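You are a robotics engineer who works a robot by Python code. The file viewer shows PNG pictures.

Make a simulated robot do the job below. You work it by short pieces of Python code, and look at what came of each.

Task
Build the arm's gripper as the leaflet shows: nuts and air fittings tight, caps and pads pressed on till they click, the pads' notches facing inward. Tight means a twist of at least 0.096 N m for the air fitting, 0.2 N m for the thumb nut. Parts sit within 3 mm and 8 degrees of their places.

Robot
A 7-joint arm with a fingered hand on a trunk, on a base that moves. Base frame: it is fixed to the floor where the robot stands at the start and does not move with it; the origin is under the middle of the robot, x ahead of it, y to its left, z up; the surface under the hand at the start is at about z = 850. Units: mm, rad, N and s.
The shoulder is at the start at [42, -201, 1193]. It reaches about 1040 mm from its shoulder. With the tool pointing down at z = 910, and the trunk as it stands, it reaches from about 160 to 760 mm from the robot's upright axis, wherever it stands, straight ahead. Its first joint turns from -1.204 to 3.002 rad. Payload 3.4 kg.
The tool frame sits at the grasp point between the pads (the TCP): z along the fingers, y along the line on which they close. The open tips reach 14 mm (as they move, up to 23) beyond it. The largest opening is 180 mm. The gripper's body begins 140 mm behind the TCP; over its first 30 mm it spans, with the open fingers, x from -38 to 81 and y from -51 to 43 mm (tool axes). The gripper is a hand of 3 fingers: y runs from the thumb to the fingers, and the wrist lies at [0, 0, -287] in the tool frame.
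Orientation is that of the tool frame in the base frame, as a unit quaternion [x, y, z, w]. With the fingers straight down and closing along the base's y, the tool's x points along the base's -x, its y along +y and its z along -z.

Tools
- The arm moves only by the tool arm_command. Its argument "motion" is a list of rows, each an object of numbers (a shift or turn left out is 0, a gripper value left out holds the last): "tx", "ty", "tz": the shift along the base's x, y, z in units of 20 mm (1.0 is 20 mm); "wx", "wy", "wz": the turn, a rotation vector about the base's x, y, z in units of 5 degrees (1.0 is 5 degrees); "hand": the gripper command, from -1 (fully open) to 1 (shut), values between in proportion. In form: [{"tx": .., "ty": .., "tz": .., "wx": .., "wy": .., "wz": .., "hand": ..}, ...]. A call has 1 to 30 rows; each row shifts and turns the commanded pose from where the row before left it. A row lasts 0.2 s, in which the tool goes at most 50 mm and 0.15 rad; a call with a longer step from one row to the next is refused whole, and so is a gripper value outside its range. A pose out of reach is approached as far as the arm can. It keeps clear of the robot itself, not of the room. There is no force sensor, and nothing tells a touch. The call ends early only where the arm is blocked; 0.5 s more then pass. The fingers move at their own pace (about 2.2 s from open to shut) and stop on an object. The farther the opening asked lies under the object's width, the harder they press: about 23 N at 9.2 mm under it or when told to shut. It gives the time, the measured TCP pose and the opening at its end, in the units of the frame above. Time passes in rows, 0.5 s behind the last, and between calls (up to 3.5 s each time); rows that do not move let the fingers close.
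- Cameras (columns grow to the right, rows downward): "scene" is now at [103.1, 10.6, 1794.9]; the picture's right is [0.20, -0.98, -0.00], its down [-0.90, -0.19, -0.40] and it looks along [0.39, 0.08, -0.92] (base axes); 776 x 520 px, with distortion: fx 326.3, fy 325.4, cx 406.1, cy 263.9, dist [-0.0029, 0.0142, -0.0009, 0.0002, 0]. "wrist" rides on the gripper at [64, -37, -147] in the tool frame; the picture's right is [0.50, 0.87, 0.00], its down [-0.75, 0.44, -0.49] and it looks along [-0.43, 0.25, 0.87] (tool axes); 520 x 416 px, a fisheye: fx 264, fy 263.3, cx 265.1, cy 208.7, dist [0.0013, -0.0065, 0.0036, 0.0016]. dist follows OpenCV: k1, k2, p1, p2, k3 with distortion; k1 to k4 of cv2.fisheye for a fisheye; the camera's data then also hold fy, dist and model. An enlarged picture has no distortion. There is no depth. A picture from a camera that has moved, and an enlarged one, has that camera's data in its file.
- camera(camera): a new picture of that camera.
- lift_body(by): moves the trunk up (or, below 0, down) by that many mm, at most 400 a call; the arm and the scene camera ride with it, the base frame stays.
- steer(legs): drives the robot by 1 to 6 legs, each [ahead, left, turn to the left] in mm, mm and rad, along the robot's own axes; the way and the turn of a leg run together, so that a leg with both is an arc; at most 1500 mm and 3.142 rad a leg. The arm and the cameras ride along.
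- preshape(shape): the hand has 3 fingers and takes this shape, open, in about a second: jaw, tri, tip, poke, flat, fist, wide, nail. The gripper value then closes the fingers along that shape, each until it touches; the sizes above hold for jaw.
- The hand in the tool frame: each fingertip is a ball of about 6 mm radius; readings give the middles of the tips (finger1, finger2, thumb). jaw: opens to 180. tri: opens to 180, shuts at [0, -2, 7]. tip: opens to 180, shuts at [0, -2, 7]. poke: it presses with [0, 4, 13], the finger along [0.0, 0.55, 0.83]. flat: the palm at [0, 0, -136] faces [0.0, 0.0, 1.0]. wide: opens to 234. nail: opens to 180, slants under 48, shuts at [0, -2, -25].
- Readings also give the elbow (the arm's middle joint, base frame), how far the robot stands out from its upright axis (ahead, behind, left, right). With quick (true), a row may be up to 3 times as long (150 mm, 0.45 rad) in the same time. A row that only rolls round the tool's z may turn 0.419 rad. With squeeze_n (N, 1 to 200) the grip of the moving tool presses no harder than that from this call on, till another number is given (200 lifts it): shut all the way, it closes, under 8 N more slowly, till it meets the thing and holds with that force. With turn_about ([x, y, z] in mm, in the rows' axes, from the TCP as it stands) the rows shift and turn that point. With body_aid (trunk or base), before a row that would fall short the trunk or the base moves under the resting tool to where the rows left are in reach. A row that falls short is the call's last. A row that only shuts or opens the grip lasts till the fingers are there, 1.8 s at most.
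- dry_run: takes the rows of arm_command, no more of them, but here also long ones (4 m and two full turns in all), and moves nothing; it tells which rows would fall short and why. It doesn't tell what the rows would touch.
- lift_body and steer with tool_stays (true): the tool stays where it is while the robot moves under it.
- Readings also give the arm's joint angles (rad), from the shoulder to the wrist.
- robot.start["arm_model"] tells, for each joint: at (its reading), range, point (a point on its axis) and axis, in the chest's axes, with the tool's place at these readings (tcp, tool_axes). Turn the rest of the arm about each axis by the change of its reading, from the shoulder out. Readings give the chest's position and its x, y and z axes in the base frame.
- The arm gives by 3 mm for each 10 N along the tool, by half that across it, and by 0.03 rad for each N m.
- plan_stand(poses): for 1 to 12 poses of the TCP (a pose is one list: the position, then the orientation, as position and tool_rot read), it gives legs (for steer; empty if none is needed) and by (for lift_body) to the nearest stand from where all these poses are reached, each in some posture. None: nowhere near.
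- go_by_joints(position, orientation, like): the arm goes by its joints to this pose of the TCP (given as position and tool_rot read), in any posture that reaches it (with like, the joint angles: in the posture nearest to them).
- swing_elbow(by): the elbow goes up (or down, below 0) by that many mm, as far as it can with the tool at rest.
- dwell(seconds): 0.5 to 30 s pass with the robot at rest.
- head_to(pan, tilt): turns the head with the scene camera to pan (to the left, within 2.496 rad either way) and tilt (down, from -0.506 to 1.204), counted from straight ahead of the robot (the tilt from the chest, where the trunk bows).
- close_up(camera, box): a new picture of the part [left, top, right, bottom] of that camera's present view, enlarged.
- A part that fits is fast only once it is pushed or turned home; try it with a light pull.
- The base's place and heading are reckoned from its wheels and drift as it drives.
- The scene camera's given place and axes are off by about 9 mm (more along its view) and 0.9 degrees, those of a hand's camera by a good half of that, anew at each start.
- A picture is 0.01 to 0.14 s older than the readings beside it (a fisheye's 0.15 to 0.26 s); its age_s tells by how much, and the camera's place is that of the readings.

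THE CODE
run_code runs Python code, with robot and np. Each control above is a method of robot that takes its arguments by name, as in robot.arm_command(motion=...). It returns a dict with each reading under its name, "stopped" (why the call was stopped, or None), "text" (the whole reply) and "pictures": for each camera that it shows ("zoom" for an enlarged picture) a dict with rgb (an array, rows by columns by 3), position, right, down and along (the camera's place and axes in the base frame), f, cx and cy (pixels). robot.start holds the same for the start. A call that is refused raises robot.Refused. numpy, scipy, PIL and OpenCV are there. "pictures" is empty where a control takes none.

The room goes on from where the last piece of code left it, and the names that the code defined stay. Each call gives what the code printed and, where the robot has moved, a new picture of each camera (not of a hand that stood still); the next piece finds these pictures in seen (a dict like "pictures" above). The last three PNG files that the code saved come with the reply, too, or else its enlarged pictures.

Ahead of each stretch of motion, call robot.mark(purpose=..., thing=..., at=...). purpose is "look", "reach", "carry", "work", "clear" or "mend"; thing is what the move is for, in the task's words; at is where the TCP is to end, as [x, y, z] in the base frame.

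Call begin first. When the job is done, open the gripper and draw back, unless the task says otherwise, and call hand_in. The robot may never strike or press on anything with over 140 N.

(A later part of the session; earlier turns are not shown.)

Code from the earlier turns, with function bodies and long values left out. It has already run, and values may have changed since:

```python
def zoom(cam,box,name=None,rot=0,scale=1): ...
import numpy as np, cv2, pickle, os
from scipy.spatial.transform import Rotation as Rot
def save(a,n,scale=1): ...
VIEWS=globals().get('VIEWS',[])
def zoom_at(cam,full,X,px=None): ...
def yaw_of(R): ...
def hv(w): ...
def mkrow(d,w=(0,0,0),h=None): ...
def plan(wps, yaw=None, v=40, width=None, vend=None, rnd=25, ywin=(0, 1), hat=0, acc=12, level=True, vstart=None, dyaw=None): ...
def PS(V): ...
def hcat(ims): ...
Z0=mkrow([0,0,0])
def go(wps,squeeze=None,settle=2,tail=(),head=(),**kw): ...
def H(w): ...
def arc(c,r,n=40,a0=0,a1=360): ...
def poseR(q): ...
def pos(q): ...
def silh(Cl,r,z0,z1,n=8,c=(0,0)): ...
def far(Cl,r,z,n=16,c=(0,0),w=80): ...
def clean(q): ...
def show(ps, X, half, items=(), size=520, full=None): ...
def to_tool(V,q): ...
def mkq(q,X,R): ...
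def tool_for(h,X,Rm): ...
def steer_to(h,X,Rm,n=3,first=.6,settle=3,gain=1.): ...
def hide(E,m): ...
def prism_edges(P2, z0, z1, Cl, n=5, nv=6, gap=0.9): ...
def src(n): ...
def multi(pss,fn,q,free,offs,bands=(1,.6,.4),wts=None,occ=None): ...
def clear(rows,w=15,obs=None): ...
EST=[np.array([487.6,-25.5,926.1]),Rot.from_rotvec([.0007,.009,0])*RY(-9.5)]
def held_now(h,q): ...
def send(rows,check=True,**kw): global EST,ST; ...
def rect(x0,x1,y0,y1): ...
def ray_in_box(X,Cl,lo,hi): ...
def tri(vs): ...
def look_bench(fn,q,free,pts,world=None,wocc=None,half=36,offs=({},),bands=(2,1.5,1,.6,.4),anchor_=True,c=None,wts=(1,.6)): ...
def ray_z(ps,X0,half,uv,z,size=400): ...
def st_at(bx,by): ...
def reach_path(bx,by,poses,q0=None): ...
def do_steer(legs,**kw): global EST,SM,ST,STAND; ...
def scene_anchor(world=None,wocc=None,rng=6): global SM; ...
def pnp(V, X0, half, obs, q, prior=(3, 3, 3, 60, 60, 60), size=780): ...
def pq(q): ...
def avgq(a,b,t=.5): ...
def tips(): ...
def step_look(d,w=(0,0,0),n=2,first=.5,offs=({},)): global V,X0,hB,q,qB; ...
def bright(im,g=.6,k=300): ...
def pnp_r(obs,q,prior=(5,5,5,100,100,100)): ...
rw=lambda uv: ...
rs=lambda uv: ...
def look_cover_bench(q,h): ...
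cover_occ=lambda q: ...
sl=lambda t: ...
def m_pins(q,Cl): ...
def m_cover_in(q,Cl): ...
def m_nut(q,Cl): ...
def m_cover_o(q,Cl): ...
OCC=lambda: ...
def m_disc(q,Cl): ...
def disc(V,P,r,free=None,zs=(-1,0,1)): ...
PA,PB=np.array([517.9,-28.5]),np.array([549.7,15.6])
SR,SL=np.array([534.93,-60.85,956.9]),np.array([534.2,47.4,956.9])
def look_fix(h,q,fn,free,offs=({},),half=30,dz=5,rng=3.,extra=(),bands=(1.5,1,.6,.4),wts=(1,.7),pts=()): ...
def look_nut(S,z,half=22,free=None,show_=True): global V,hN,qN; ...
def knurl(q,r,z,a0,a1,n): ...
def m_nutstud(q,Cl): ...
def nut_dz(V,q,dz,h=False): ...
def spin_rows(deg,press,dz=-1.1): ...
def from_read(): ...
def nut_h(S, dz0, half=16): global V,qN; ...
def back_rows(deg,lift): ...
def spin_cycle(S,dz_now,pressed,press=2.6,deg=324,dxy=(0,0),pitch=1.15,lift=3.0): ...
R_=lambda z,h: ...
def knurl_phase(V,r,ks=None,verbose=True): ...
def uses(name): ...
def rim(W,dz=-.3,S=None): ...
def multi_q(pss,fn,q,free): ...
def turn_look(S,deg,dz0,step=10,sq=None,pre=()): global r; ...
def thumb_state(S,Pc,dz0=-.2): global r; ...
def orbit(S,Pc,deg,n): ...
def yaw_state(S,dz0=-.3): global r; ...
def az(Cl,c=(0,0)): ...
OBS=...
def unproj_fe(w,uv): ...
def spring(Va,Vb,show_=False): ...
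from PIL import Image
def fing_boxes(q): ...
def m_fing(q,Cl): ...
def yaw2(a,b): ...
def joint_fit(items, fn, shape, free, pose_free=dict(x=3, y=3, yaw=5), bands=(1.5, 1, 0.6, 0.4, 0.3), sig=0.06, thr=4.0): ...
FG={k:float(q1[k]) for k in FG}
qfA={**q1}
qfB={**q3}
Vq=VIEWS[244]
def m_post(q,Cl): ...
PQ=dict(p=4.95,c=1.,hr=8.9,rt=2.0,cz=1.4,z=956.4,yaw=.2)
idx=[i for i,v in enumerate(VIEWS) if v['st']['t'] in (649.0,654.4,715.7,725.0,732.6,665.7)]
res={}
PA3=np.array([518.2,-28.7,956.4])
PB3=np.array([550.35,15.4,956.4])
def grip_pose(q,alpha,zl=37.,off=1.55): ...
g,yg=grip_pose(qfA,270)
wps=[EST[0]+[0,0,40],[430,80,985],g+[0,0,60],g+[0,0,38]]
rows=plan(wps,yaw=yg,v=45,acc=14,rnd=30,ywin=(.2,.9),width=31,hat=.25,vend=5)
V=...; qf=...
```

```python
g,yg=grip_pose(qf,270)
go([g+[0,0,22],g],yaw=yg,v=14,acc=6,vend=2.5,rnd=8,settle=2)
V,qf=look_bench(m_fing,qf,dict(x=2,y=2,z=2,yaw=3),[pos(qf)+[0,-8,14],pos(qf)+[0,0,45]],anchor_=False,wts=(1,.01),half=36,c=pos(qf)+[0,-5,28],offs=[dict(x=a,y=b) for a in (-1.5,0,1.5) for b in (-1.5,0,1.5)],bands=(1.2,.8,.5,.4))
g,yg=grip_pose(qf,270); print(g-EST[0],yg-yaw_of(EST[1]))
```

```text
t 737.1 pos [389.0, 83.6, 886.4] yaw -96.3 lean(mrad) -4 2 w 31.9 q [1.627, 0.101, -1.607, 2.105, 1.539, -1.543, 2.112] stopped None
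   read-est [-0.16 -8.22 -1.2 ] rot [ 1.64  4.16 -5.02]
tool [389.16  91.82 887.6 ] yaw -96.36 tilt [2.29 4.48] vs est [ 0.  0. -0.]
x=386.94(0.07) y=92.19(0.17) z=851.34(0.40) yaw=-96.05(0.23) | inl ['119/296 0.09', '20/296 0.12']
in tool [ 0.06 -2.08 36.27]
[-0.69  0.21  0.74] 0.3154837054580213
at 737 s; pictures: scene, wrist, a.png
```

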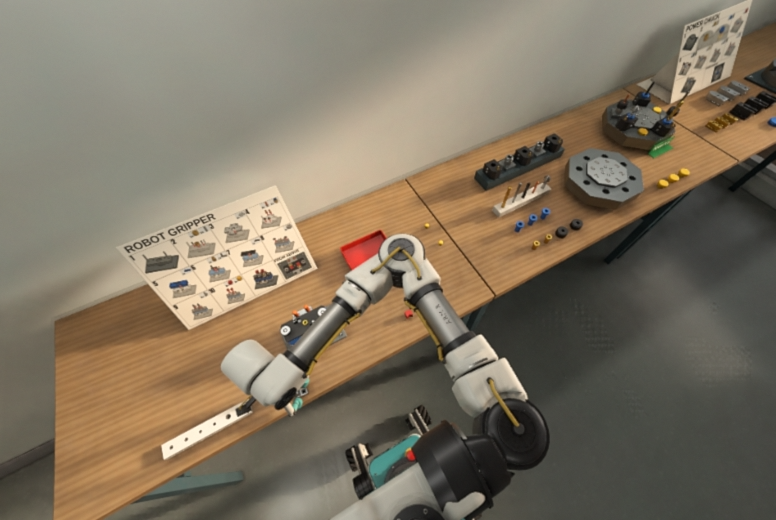

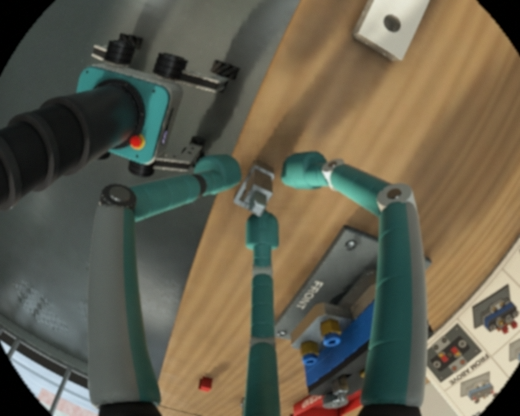

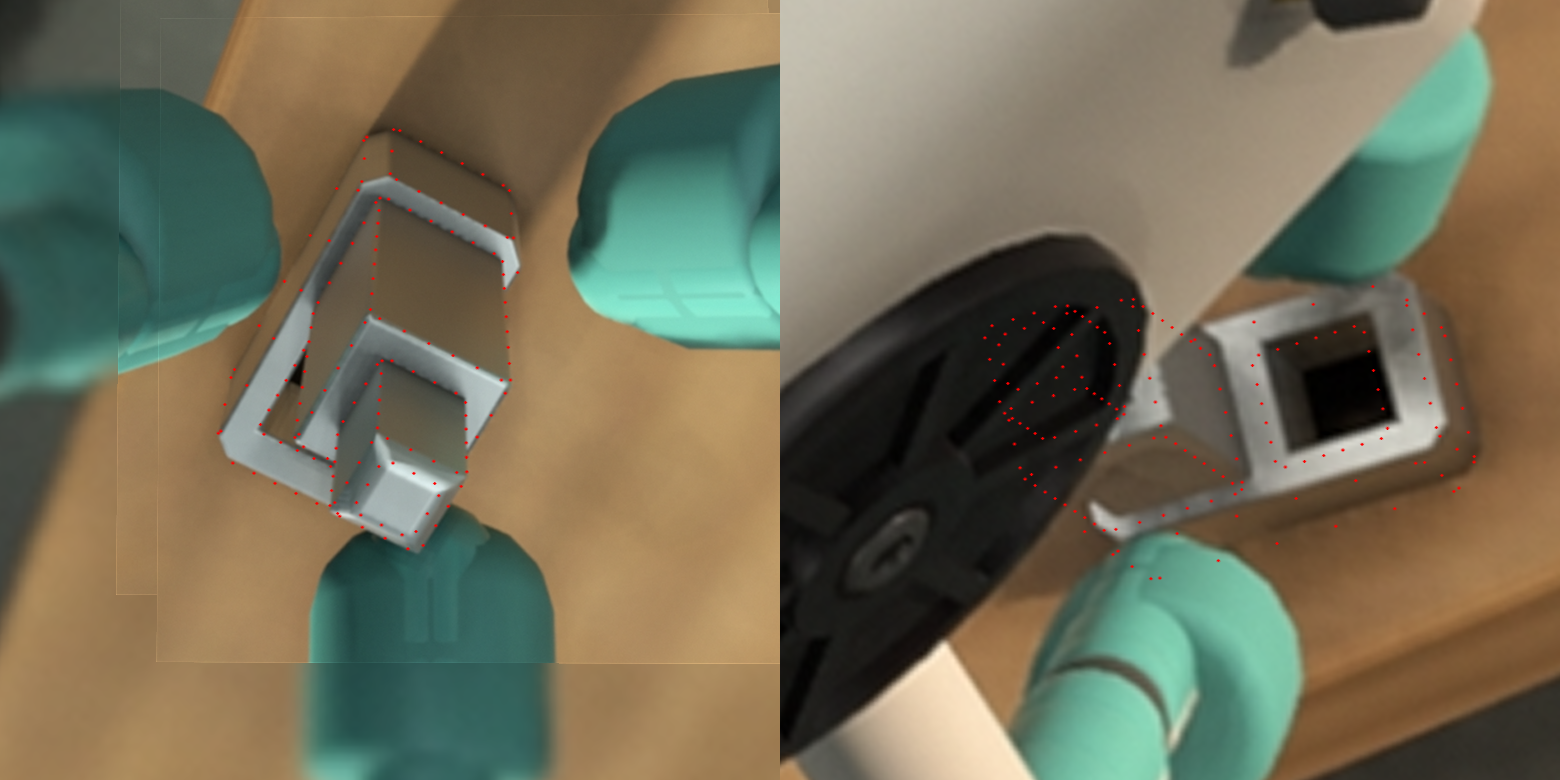

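```python
send([mkrow([-.9,-.3,0],h=hv(21)),Z0,H(0),Z0,Z0],squeeze_n=8); tips()
FF=dict(x=1.5,y=1.5,z=1,yaw=4,rx=60,ry=60)
V,qf2=look_bench(m_fing,qf,FF,[pos(qf)+[0,-8,14],pos(qf)+[0,0,45]],anchor_=False,wts=(1,.01),half=36,c=pos(qf)+[0,-5,28],offs=[dict(x=a,y=b) for a in (-1,0,1) for b in (-1,0,1)],bands=(1.5,1,.6,.4))
```

```text
t 738.8 pos [387.0, 84.7, 887.1] yaw -96.3 lean(mrad) -4 2 w 18.2 q [1.627, 0.103, -1.609, 2.11, 1.538, -1.543, 2.115] stopped None
   read-est [-1.26 -6.82 -0.5 ] rot [-0.65 -0.32  0.65]
w 18.2 r [12.61 12.62 12.92] az [ 27.38 151.61 -86.45] z [5.  6.2 6.1] [0.873, -5.061]
tool [388.26  91.52 887.6 ] yaw -96.31 tilt [1.17 3.93] vs est [0. 0. 0.]
x=386.40(0.10) y=92.16(0.24) z=851.30(0.55) yaw=-94.46(0.25) rx=11.11(2.46) ry=23.55(2.46) | inl ['80/296 0.10', '16/296 0.12']
in tool [ 0.4  -1.78 36.3 ]
at 739 s; pictures: scene, wrist, a.png
```

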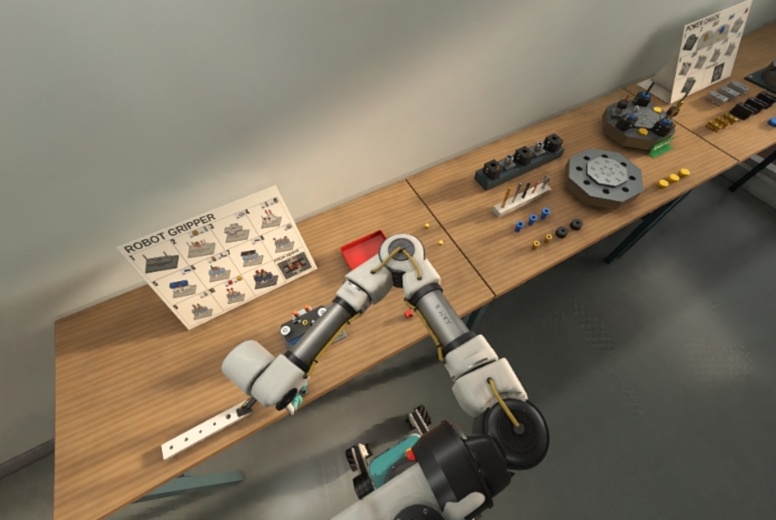

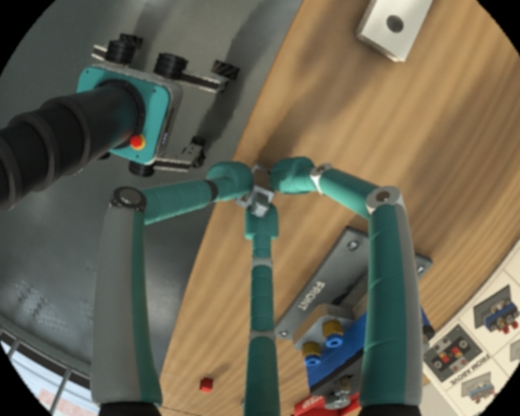

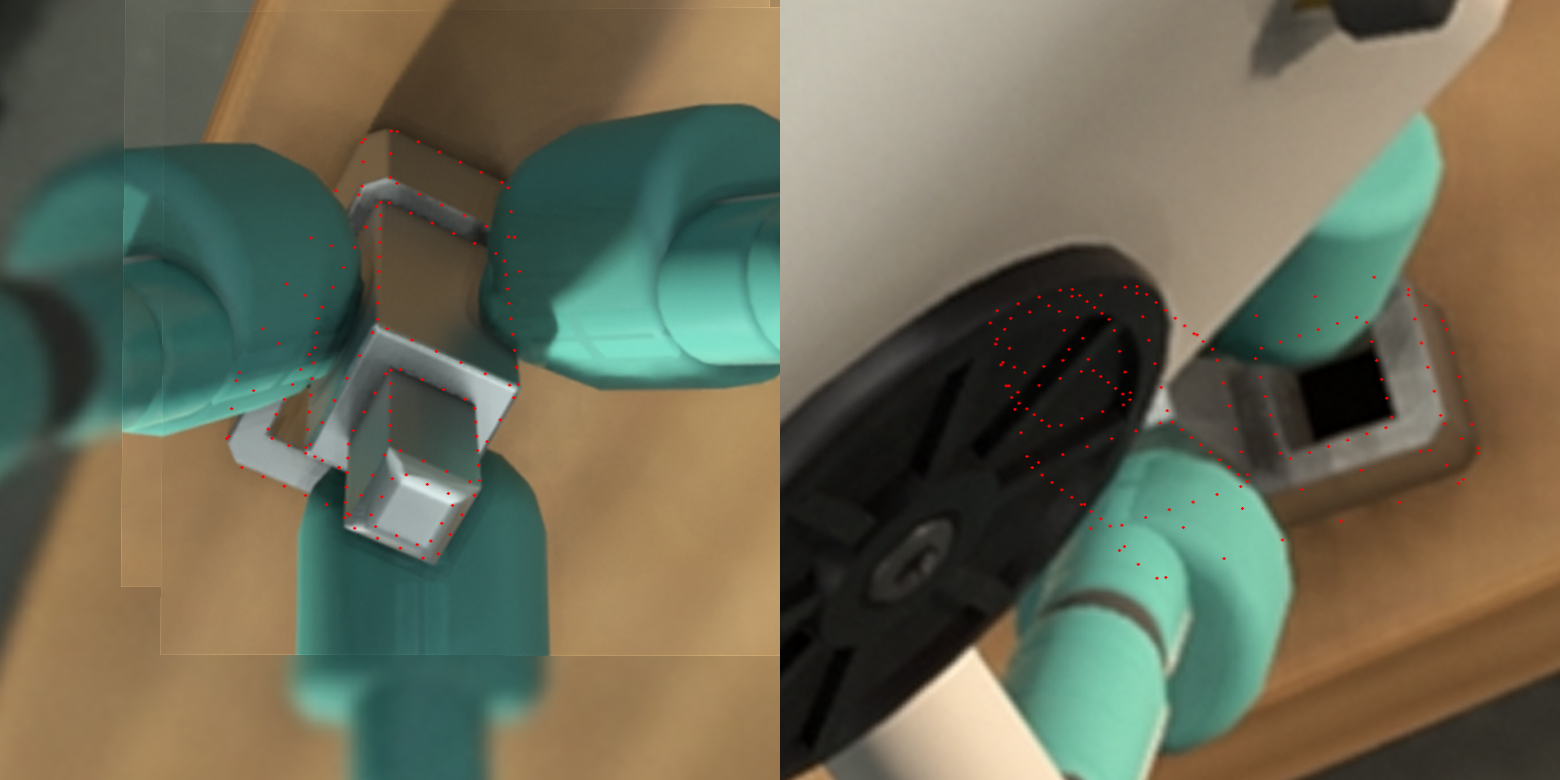

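```python
hF=to_tool(V,qf2)
def fing_target(post,yaw,z):
    R=Rot.from_euler('z',yaw,degrees=True).as_matrix(); return np.r_[post[:2],z]-R@[FG['hx'],0,0],R
X,Rm=fing_target(PB3,.2,971.); g,Rg=tool_for(hF,X,Rm); print(g,yaw_of(Rg))
robot.mark(purpose='carry',thing='metal finger',at=[float(a) for a in g-[0,0,28]])
wps=[EST[0]+[0,0,45],[440,70,1018],g+[0,0,14],g]
rows=plan(wps,yaw=yaw_of(Rg),v=36,acc=9,rnd=40,ywin=(.15,.92),vend=3,vstart=3); print(len(rows),clear(rows,14))
send(rows+[Z0]*3); from_read(); tips()
def look_fing(h,q,rng=3,offs=None,half=36,free=None,post=None):
    global V
    c=held_now(h,q); pts=[pos(c)+poseR(c)@a for a in ([0,0,50],[16,0,14],[0,0,14])]
    V,q,h=look_fix(h,q,m_fing,free or FF,offs=offs or [dict(x=a,y=b) for a in (-1,0,1) for b in (-1,0,1)],half=half,dz=-22,rng=rng,pts=pts,extra=[(m_post,{**PQ,'x':post[0],'y':post[1]})] if post is not None else ())
    hole=pos(q)+poseR(q)@[FG['hx'],0,0]
    if post is not None: print('hole bottom - post',np.round(hole-post,2),'z over cover %.2f'%(hole[2]-942.65))
    return q,h
qf,hF=look_fing(hF,qf2,rng=6,post=PB3)
```

```text
[ 534.55   16.37 1007.34] -1.6484622892328478
18 {'studL': 37, 'nutR': 59, 'pinA': 37, 'pinB': 27, 'sensL': 55, 'sensR': 65, 'fitA': 77, 'fitB': 69, 'cov1': 53, 'cov2': 49, 'cov3': 49, 'fingA': -2, 'fingAb': 10, 'bench': 24}
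t 743.0 pos [535.1, 9.0, 1006.9] yaw -1.9 lean(mrad) 2 4 w 16.9 q [1.735, 0.262, -1.4, 1.833, 1.705, -1.731, 0.049] stopped None
   read-est [ 0.55 -7.37 -0.44] rot [ 3.97 -2.06 -5.23]
w 16.9 r [12.65 12.79 12.92] az [ 33.06 152.03 -86.45] z [5.9 7.5 6.1] [2.967, -2.967]
prealign [-0.3  -0.65 -0.7 ] 3.18
prealign [ 0.2  0.2 -0.7] 2.4
 inl ['135/171 0.07', '163/258 0.09'] x [-0.63  0.01  0.98 -1.1  -0.99  0.77] sd [0.23 0.28 0.16 0.99 1.04 0.71] scene [ 0.05 -0.02 -0.02 -0.03 -0.   -0.02]
tool [ 535.59   16.25 1007.11] yaw -1.99 tilt [ 5.07 -0.66] vs est [-0.61 -0.55 -0.39]
x=535.47(0.21) y=15.49(0.11) z=969.69(0.53) yaw=0.08(0.30) rx=-19.14(2.36) ry=10.64(2.61) | inl ['71/296 0.08', '41/296 0.11']
in tool [ 0.11 -0.95 37.41]
hole bottom - post [ 1.07  0.11 13.12] z over cover 26.87
at 743 s; pictures: scene, wrist, a.png
```

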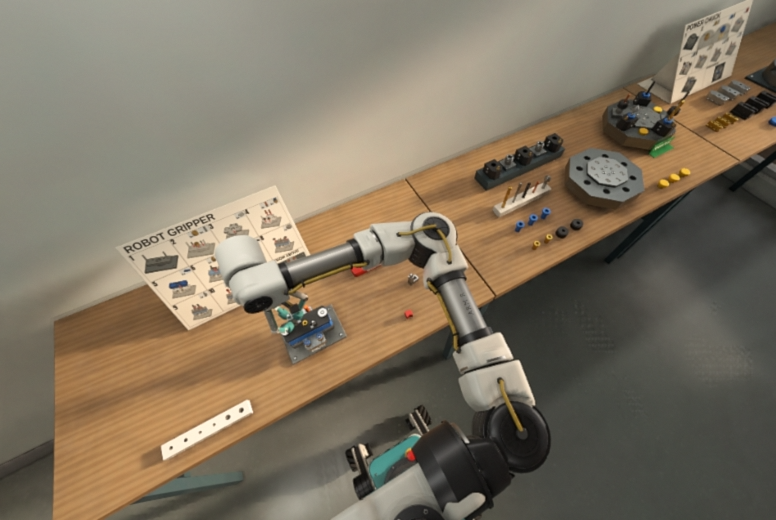

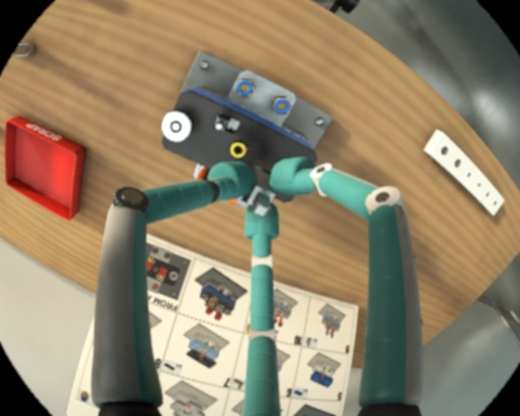

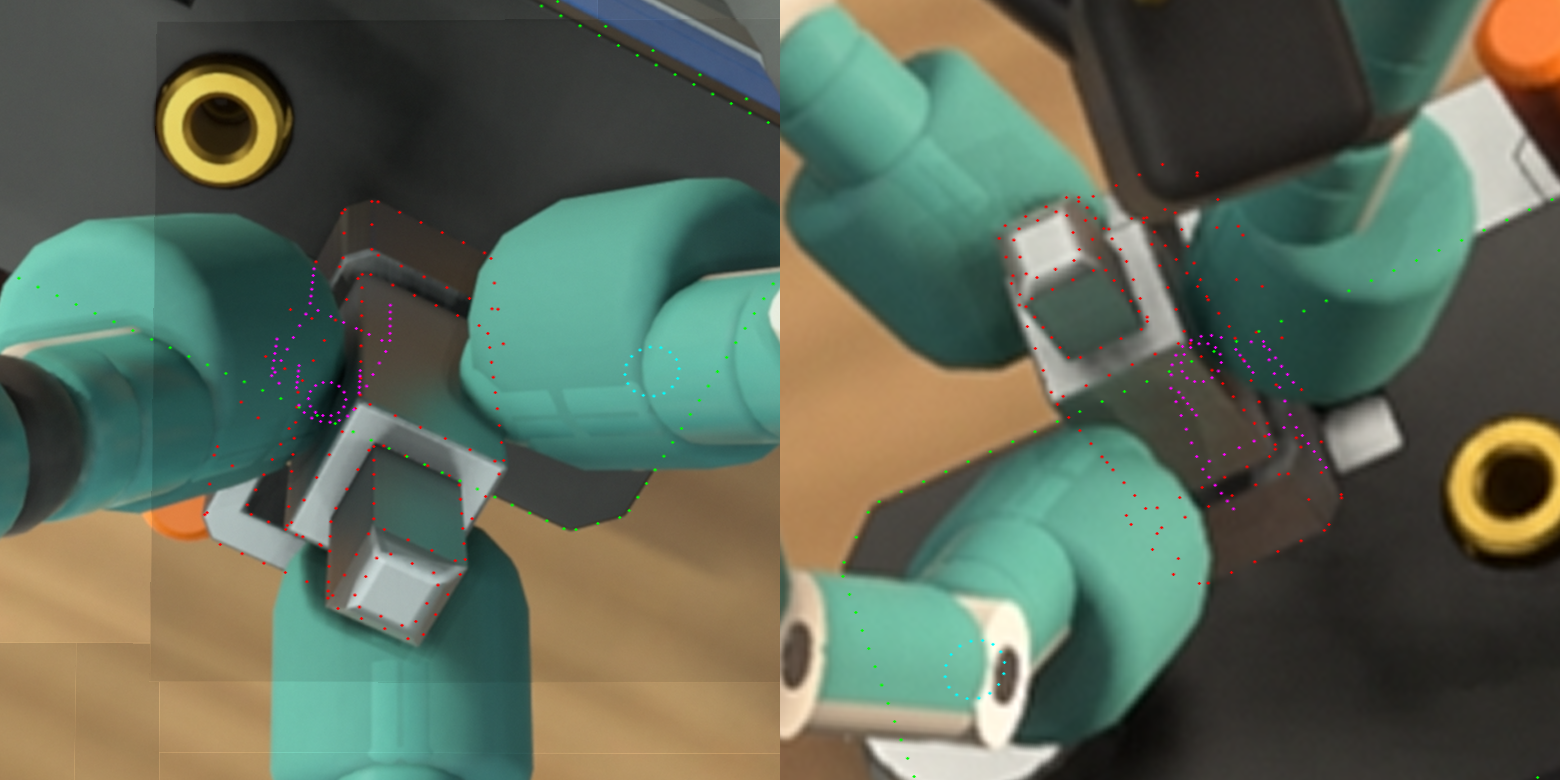

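```python
X,Rm=fing_target(PB3,.2,959.)
steer_to(hF,X,Rm,n=4,first=.5,settle=3)
qf,hF=look_fing(hF,qf,post=PB3)
```

```text
t 744.5 pos [532.1, 8.7, 995.7] yaw -1.5 lean(mrad) 6 20 w 18.4 q [1.714, 0.281, -1.407, 1.866, 1.679, -1.707, 0.051] stopped None
   read-est [-2.02 -6.68 -0.72] rot [-4.38  4.84  6.51]
prealign [-0.85  0.2  -1.4 ] 2.21
 inl ['131/170 0.07', '159/255 0.09'] x [-0.5  -0.07  0.81 -0.13 -0.92 -0.74] sd [0.2  0.27 0.14 0.96 0.83 0.66] scene [-0.07 -0.05 -0.06 -0.04 -0.02  0.01]
tool [532.94  15.44 995.89] yaw -1.45 tilt [21.74 -8.48] vs est [-1.18  0.06 -0.53]
x=533.82(0.19) y=15.78(0.12) z=958.62(0.50) yaw=1.04(0.25) rx=6.84(2.33) ry=-21.18(2.89) | inl ['70/296 0.08', '50/296 0.11']
in tool [-0.58 -0.46 37.27]
hole bottom - post [-0.58  0.66  2.56] z over cover 16.31
at 745 s; pictures: scene, wrist, a.png
```

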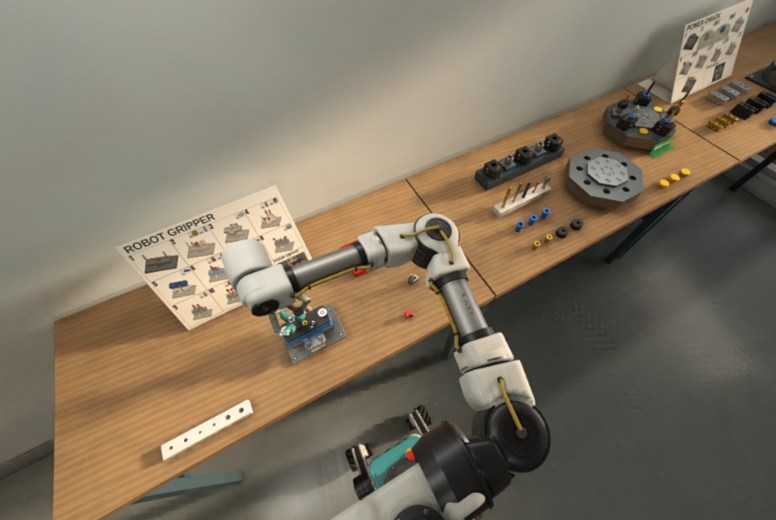

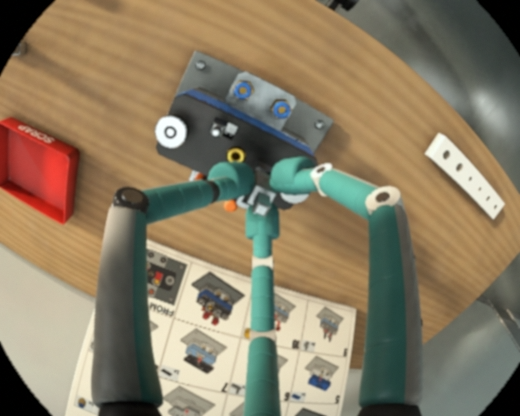

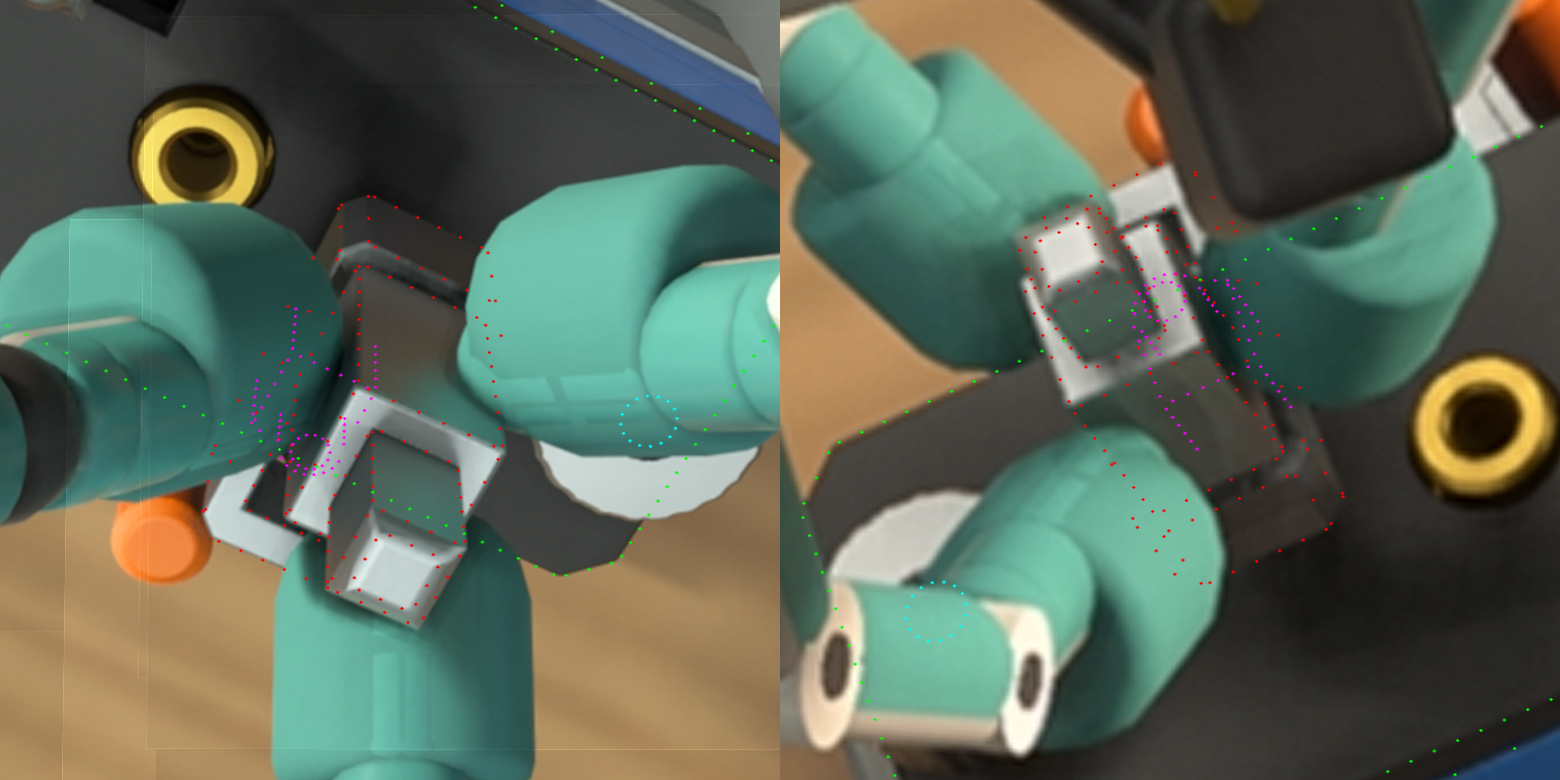

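```python
send([mkrow([.4,-.45,-1.2],[0,.004,-.007]),mkrow([0,0,-1.5]),mkrow([0,0,-1.6]),mkrow([0,0,-1.7]),Z0,Z0])
qf,hF=look_fing(hF,qf,post=PB3)
```

```text
t 746.3 pos [532.3, 7.8, 989.0] yaw -1.9 lean(mrad) 4 22 w 15.4 q [1.705, 0.283, -1.412, 1.869, 1.67, -1.702, 0.056] stopped None
   read-est [-1.04 -7.19 -0.89] rot [ 0.23  0.3  -1.66]
prealign [0.55 0.2  0.  ] 2.24
 inl ['135/174 0.07', '166/253 0.09'] x [-0.2  -0.01  0.15 -0.69 -0.45 -0.67] sd [0.2  0.26 0.14 0.95 0.88 0.7 ] scene [ 0.08  0.01  0.01  0.01 -0.01 -0.09]
tool [533.78  15.03 990.05] yaw -1.95 tilt [22.53 -8.06] vs est [0.44 0.04 0.16]
x=534.11(0.00) y=15.31(0.14) z=952.04(0.19) yaw=-0.28(0.53) rx=8.23(3.08) ry=9.37(2.37) | inl ['60/296 0.08', '45/296 0.10']
in tool [-0.05 -0.58 38.  ]
hole bottom - post [-0.28 -0.17 -4.51] z over cover 9.24
at 746 s; pictures: scene, wrist, a.png
```

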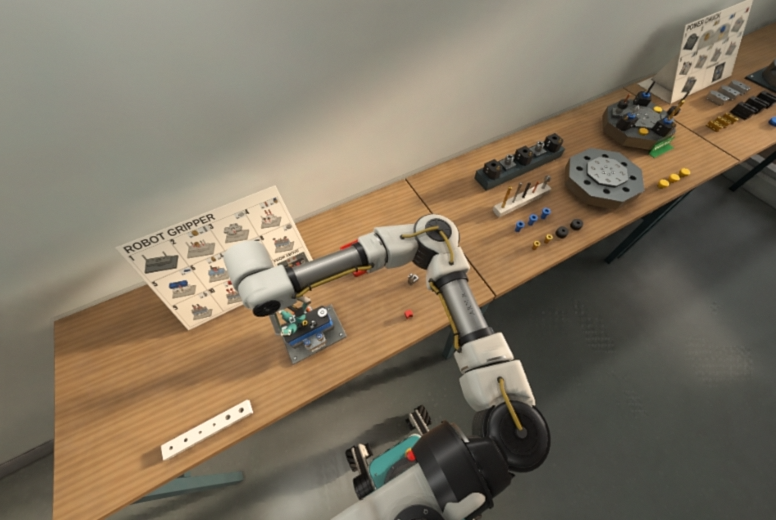

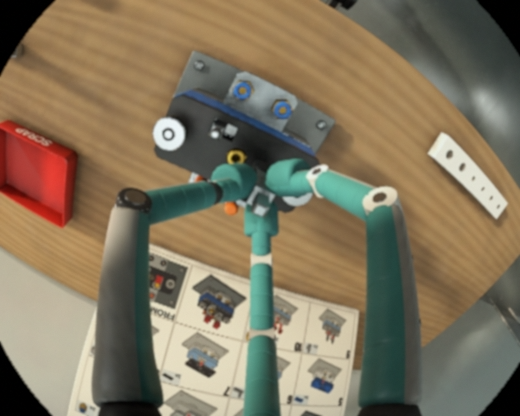

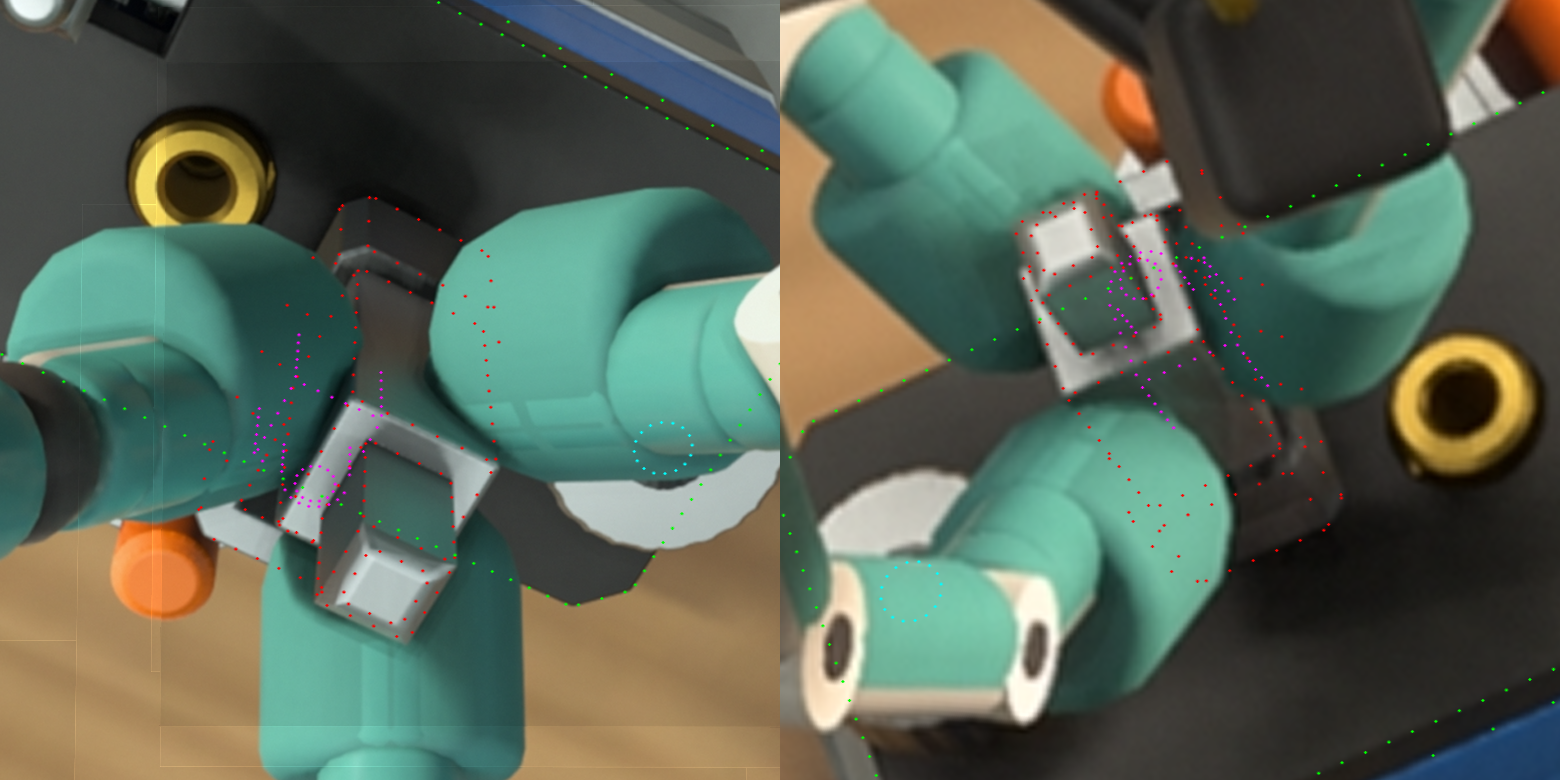

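```python
send([mkrow([.1,.05,-2.5]),mkrow([0,0,-3]),mkrow([0,0,-2.5]),mkrow([0,0,-1.5]),Z0]); tips()
qf,hF=look_fing(hF,qf,post=PB3,free={**FF,'z':2})
```

```text
t 747.5 pos [532.1, 8.5, 979.9] yaw -1.9 lean(mrad) 4 22 w 15.2 q [1.693, 0.284, -1.421, 1.874, 1.655, -1.691, 0.059] stopped None
   read-est [-1.78 -6.58 -0.65] rot [-0.61  3.68  0.02]
w 15.2 r [11.   10.61  9.52] az [ 27.03 151.26 -93.61] z [5.1 5.9 4.7] [2.967, -2.967]
prealign [-0.15  0.2   1.4 ] 2.11
 inl ['127/166 0.07', '163/257 0.10'] x [-0.11  0.14  0.51  0.52  0.11 -0.68] sd [0.2  0.24 0.16 0.89 0.93 0.69] scene [ 0.05 -0.01  0.02  0.03 -0.02 -0.08]
tool [533.63  15.45 982.47] yaw -1.93 tilt [25.37 -7.37] vs est [-0.25  0.37  1.93]
x=533.65(0.21) y=15.09(0.15) z=946.14(0.55) yaw=-1.19(0.46) rx=-8.32(2.98) ry=-15.74(3.09) | inl ['48/296 0.08', '34/296 0.08']
in tool [ 0.2  -1.29 36.31]
hole bottom - post [ -0.75  -0.64 -10.  ] z over cover 3.75
at 748 s; pictures: scene, wrist, a.png
```

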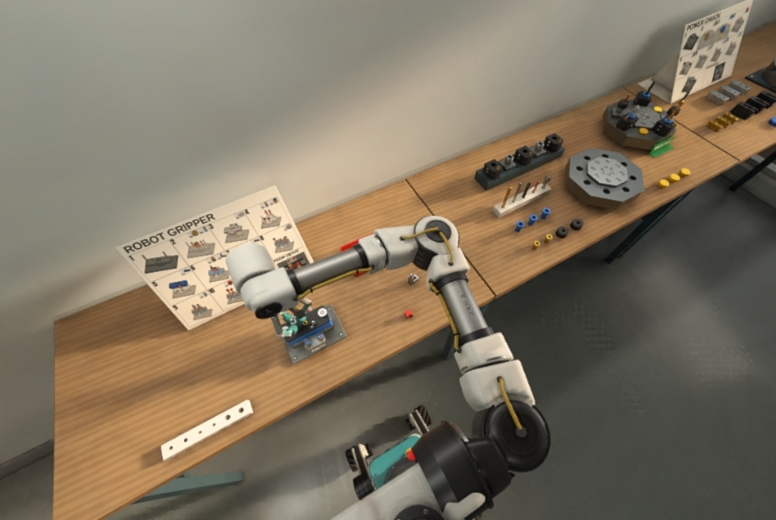

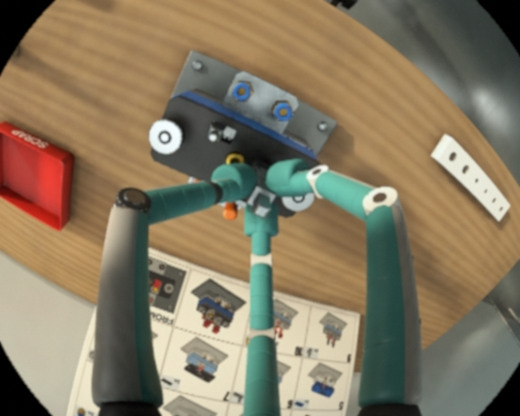

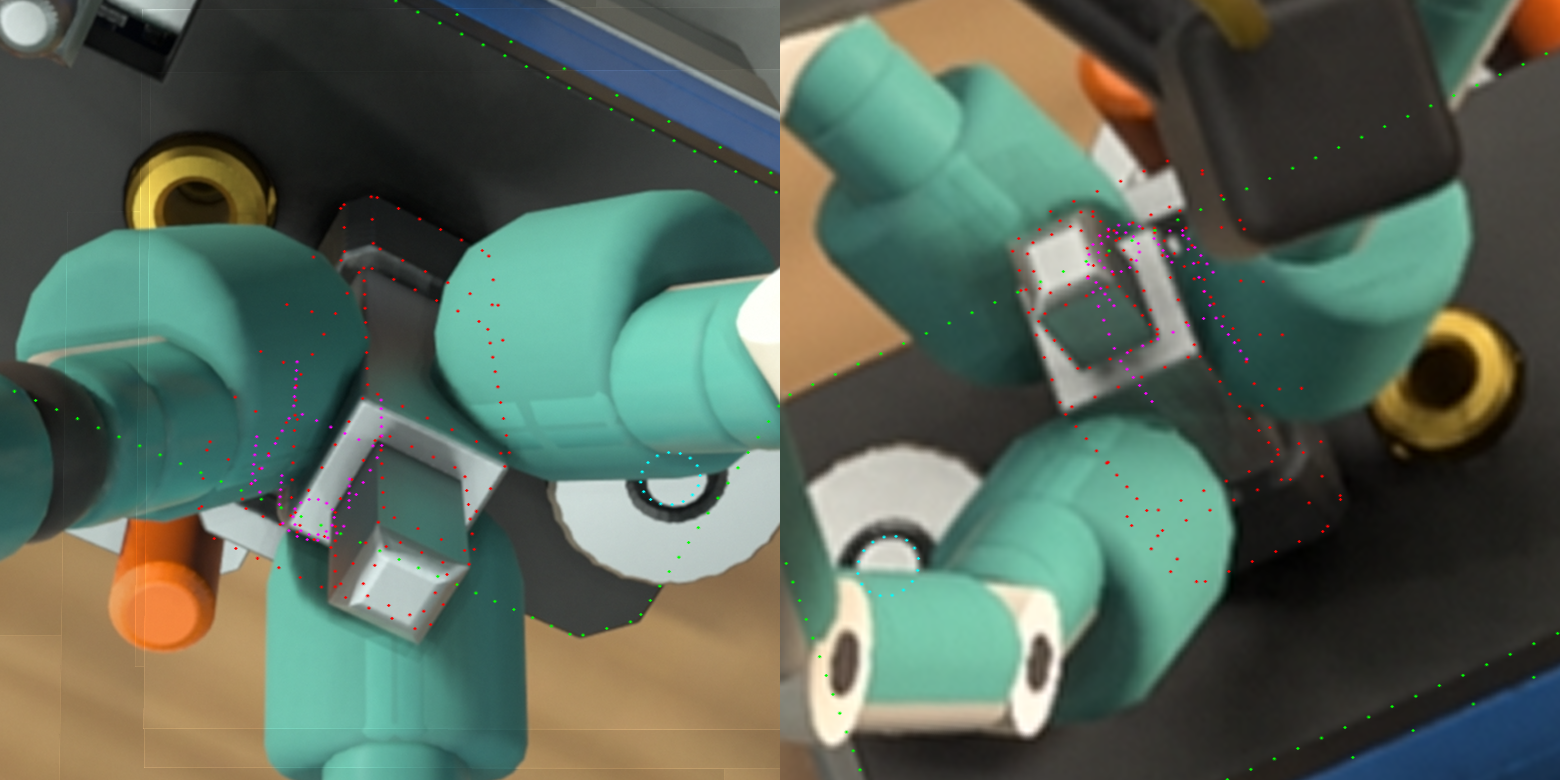

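```python
send([mkrow([.2,.1,-1.3]),mkrow([0,0,-1.]),Z0])
robot.mark(purpose='clear',thing='metal finger',at=[534.,15.5,1030.])
send([H(30),Z0]); tips(); from_read()
def look_set(fn,q,free,pts,half=36,dz=-22,rng=3,offs=None,extra=(),bands=(1.5,1,.6,.4)):
    global V
    V,q,h=look_fix(None,q,fn,free,offs=offs or [dict(x=a,y=b) for a in (-1,0,1) for b in (-1,0,1)],half=half,dz=dz,rng=rng,pts=[pos(q)+poseR(q)@a for a in pts],extra=extra,bands=bands); return q
X,Rm=fing_target(PB3,.2,942.65)
qf=look_set(m_fing,mkq(qf,X,Rm),{**FF,'z':2},([0,0,50],[16,0,14],[0,0,14]),extra=[(m_post,{**PQ,'x':PB3[0],'y':PB3[1]})])
```

```text
t 748.3 pos [532.5, 8.3, 978.1] yaw -1.9 lean(mrad) 10 20 w 15.2 q [1.689, 0.284, -1.424, 1.874, 1.651, -1.689, 0.058] stopped None
   read-est [-1.33 -7.25 -2.07] rot [-5.54 -2.96 -0.31]
t 749.7 pos [532.5, 8.1, 977.7] yaw -1.8 lean(mrad) 6 24 w 29.9 q [1.689, 0.284, -1.424, 1.874, 1.651, -1.689, 0.058] stopped None
   read-est [-1.33 -7.45 -2.47] rot [-1.49  0.95  1.76]
w 29.9 r [20.36 22.08 21.3 ] az [ 30.72 150.42 -89.19] z [7.1 6.8 6.8] [2.967, -2.967]
prealign [ 0.2 -0.5  0. ] 2.11
 inl ['135/177 0.07', '149/251 0.09'] x [-0.28 -0.08  0.34  0.13 -0.37 -1.31] sd [0.18 0.24 0.12 0.91 0.81 0.71] scene [-0.06  0.07 -0.01  0.   -0.02 -0.02]
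tool [533.62  15.25 978.67] yaw -2.03 tilt [22.12 -8.48] vs est [ 0.02 -0.65  0.37]
x=533.88(0.17) y=15.62(0.10) z=942.01(0.37) yaw=-2.99(0.21) rx=-4.37(1.93) ry=6.64(2.08) | inl ['106/296 0.09', '82/296 0.10']
in tool [ 0.03 -0.44 36.66]
at 750 s; pictures: scene, wrist, a.png
```

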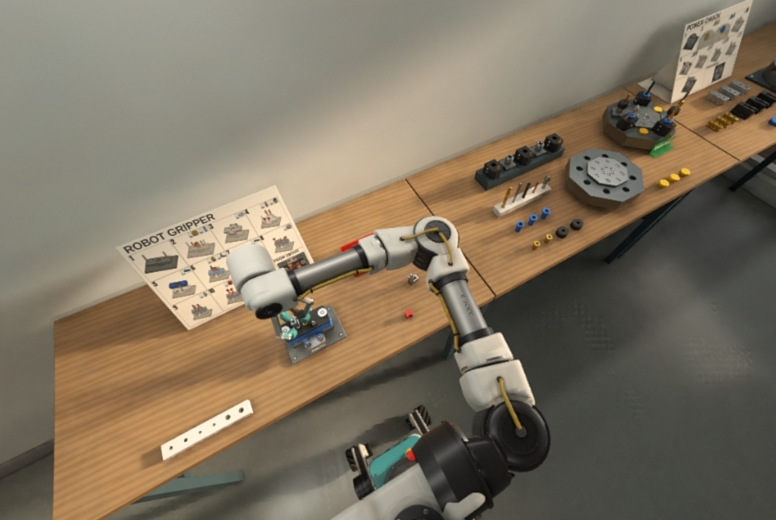

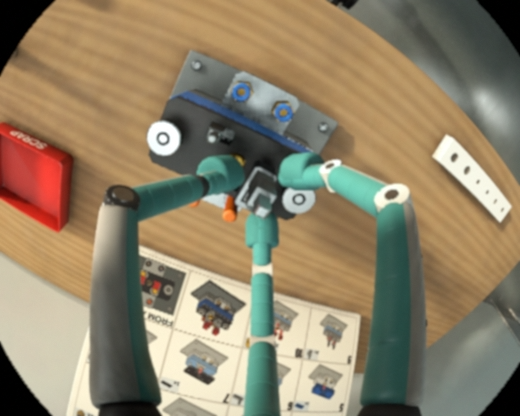

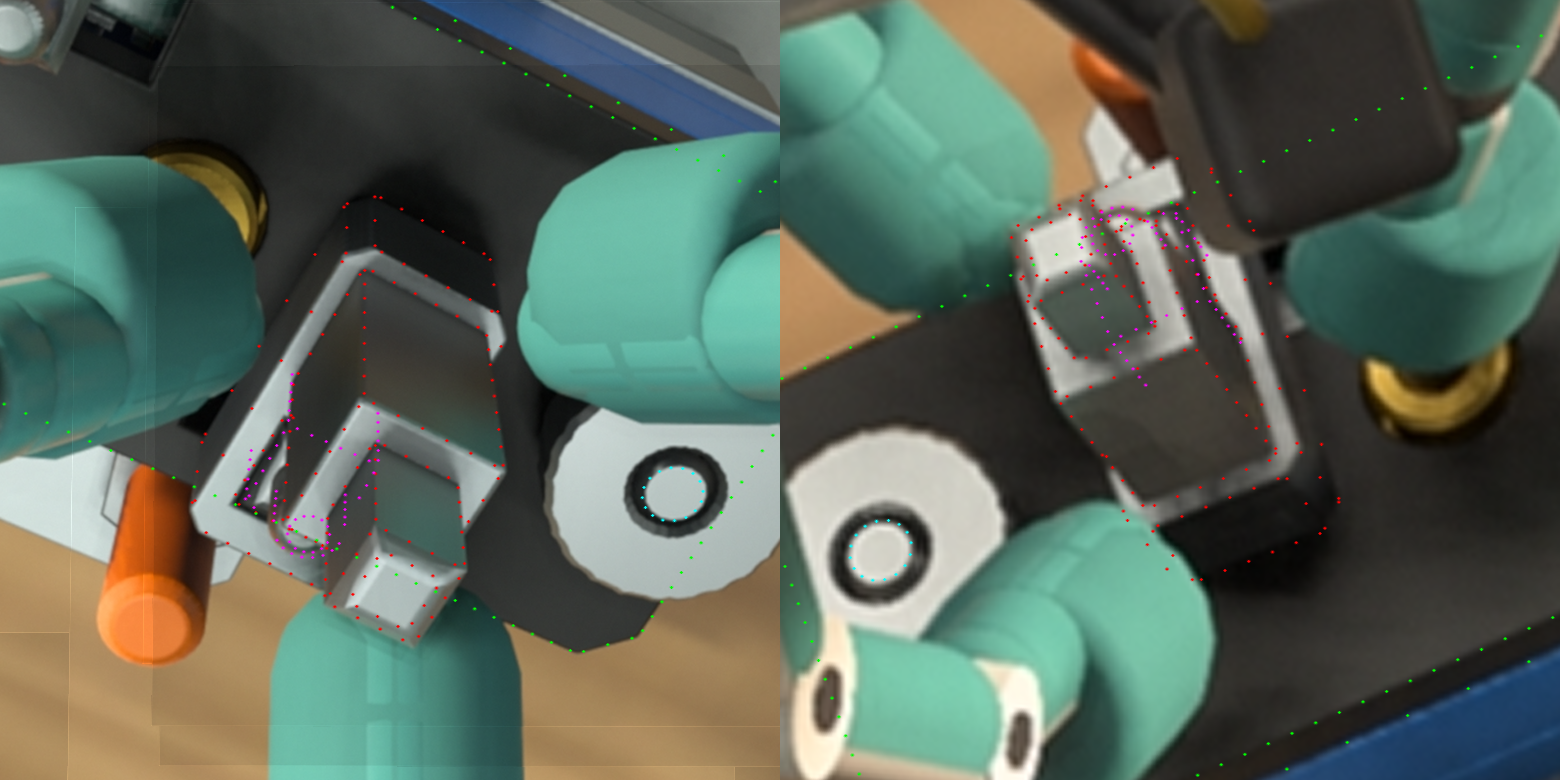

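```python
QFB=clean(qf)   # back finger as set
OBS.pop('fingA'); OBS.pop('fingAb'); OBS.update(fbUp=(pos(QFB)[:2],9.7,984.5),fbPeg=(pos(QFB)[:2],5.6,999.),fingB=((540.4,-354.9),6,907.5),padA=((450,-285),15,880))
g,yg=grip_pose(qfB,90); print(g,yg)
wps=[EST[0]+[0,0,52],[538,-200,1020],g+[0,0,75],g+[0,0,38]]
rows=plan(wps,yaw=yg,v=48,acc=13,rnd=26,ywin=(.12,.92),width=31,vend=5); print(len(rows),clear(rows,30))
robot.mark(purpose='reach',thing='second metal finger',at=[float(a) for a in g])
send(rows+[Z0]*2); from_read()
ptsB=lambda q:[pos(q)+poseR(q)@a for a in ([12,0,14],[0,0,45])]
V,qf=look_bench(m_fing,qfB,dict(x=3,y=3,z=2,yaw=3),ptsB(qfB),anchor_=False,wts=(1,.01),half=36,c=pos(qfB)+[0,-5,28],offs=[dict(x=a,y=b) for a in (-4,-2,0,2,4) for b in (-4,-2,0,2,4)])
```

```text
[ 538.89 -355.28  887.7 ] 103.03468965158675
19 {'studL': 18, 'nutR': 36, 'pinA': 15, 'pinB': 5, 'sensL': 34, 'sensR': 47, 'fitA': 55, 'fitB': 47, 'cov1': 29, 'cov2': 26, 'cov3': 27, 'bench': 60, 'fbUp': 3, 'fbPeg': 7, 'fingB': 9, 'padA': 75}
t 754.1 pos [538.2, -360.5, 923.6] yaw 103.1 lean(mrad) -4 -2 w 30.0 q [1.525, 1.094, -1.365, 2.1, 1.573, -1.691, -2.37] stopped None
   read-est [-0.69 -5.22 -2.1 ] rot [-1.89  4.05  0.69]
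tool [ 539.3 -352.7  924.2] yaw 103.11 tilt [-1.77  8.2 ] vs est [ 0.  0. -0.]
x=542.08(0.10) y=-349.05(0.11) z=850.21(0.45) yaw=-76.55(0.21) | inl ['118/296 0.09', '8/296 0.12']
in tool [-2.91 -4.15 73.95]
at 754 s; pictures: scene, wrist, a.png
```

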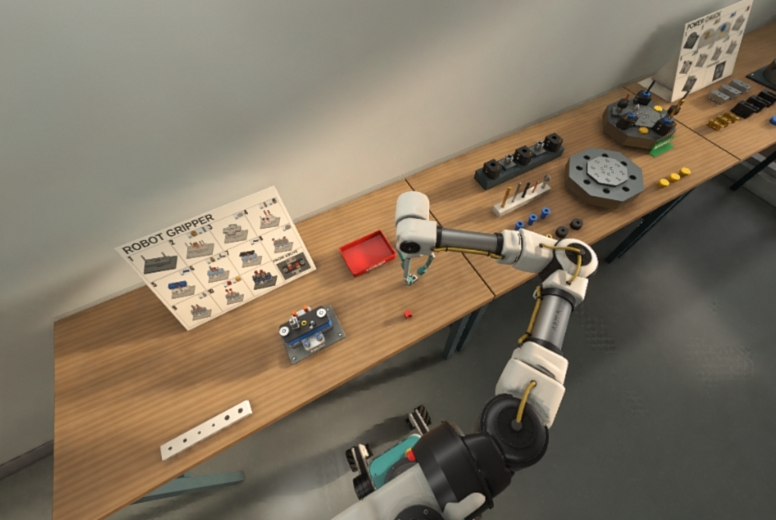

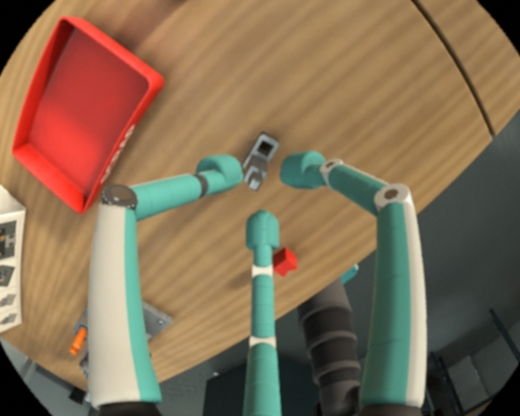

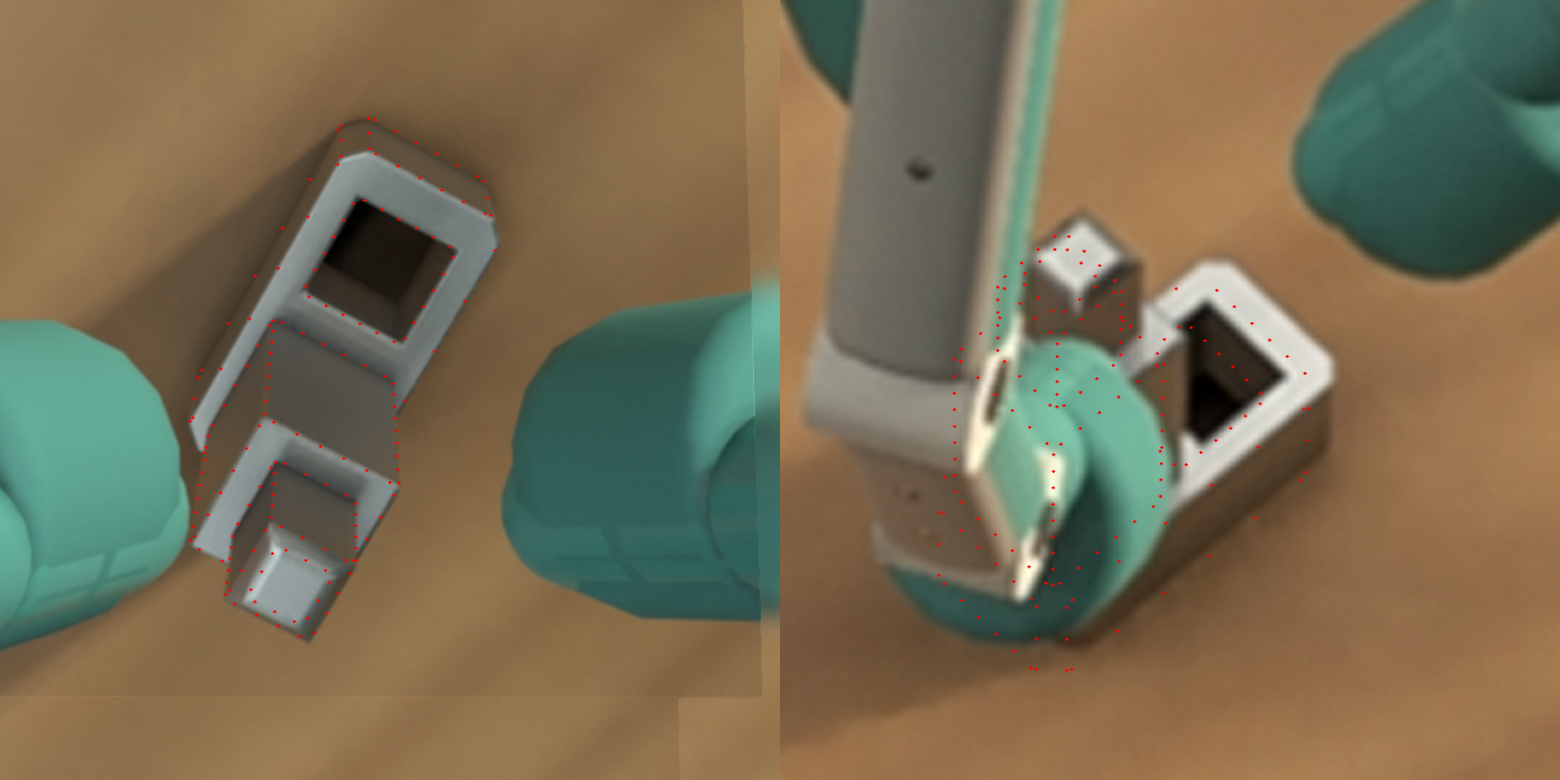

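```python
VP1=V; VP1['wz'].append(zoom('wrist',[242,219,328,305])); zpadA=VP1['wz'][-1]
z9=zoom('scene',[165,275,255,335]); z10=zoom('scene',[215,255,305,315]); zf=zoom('scene',[260,295,365,365])
def up(im,h=600): return np.array(Image.fromarray(im).resize((int(im.shape[1]*h/im.shape[0]),h),Image.LANCZOS))
save(np.vstack([hcat([up(z9['rgb']),up(z10['rgb'])])[:,:1780],hcat([up(zf['rgb']),up(zpadA['rgb']),np.zeros((600,600,3),np.uint8)])[:,:1780]]),'a.png')
```

```text
at 754 s; pictures: a.png
```

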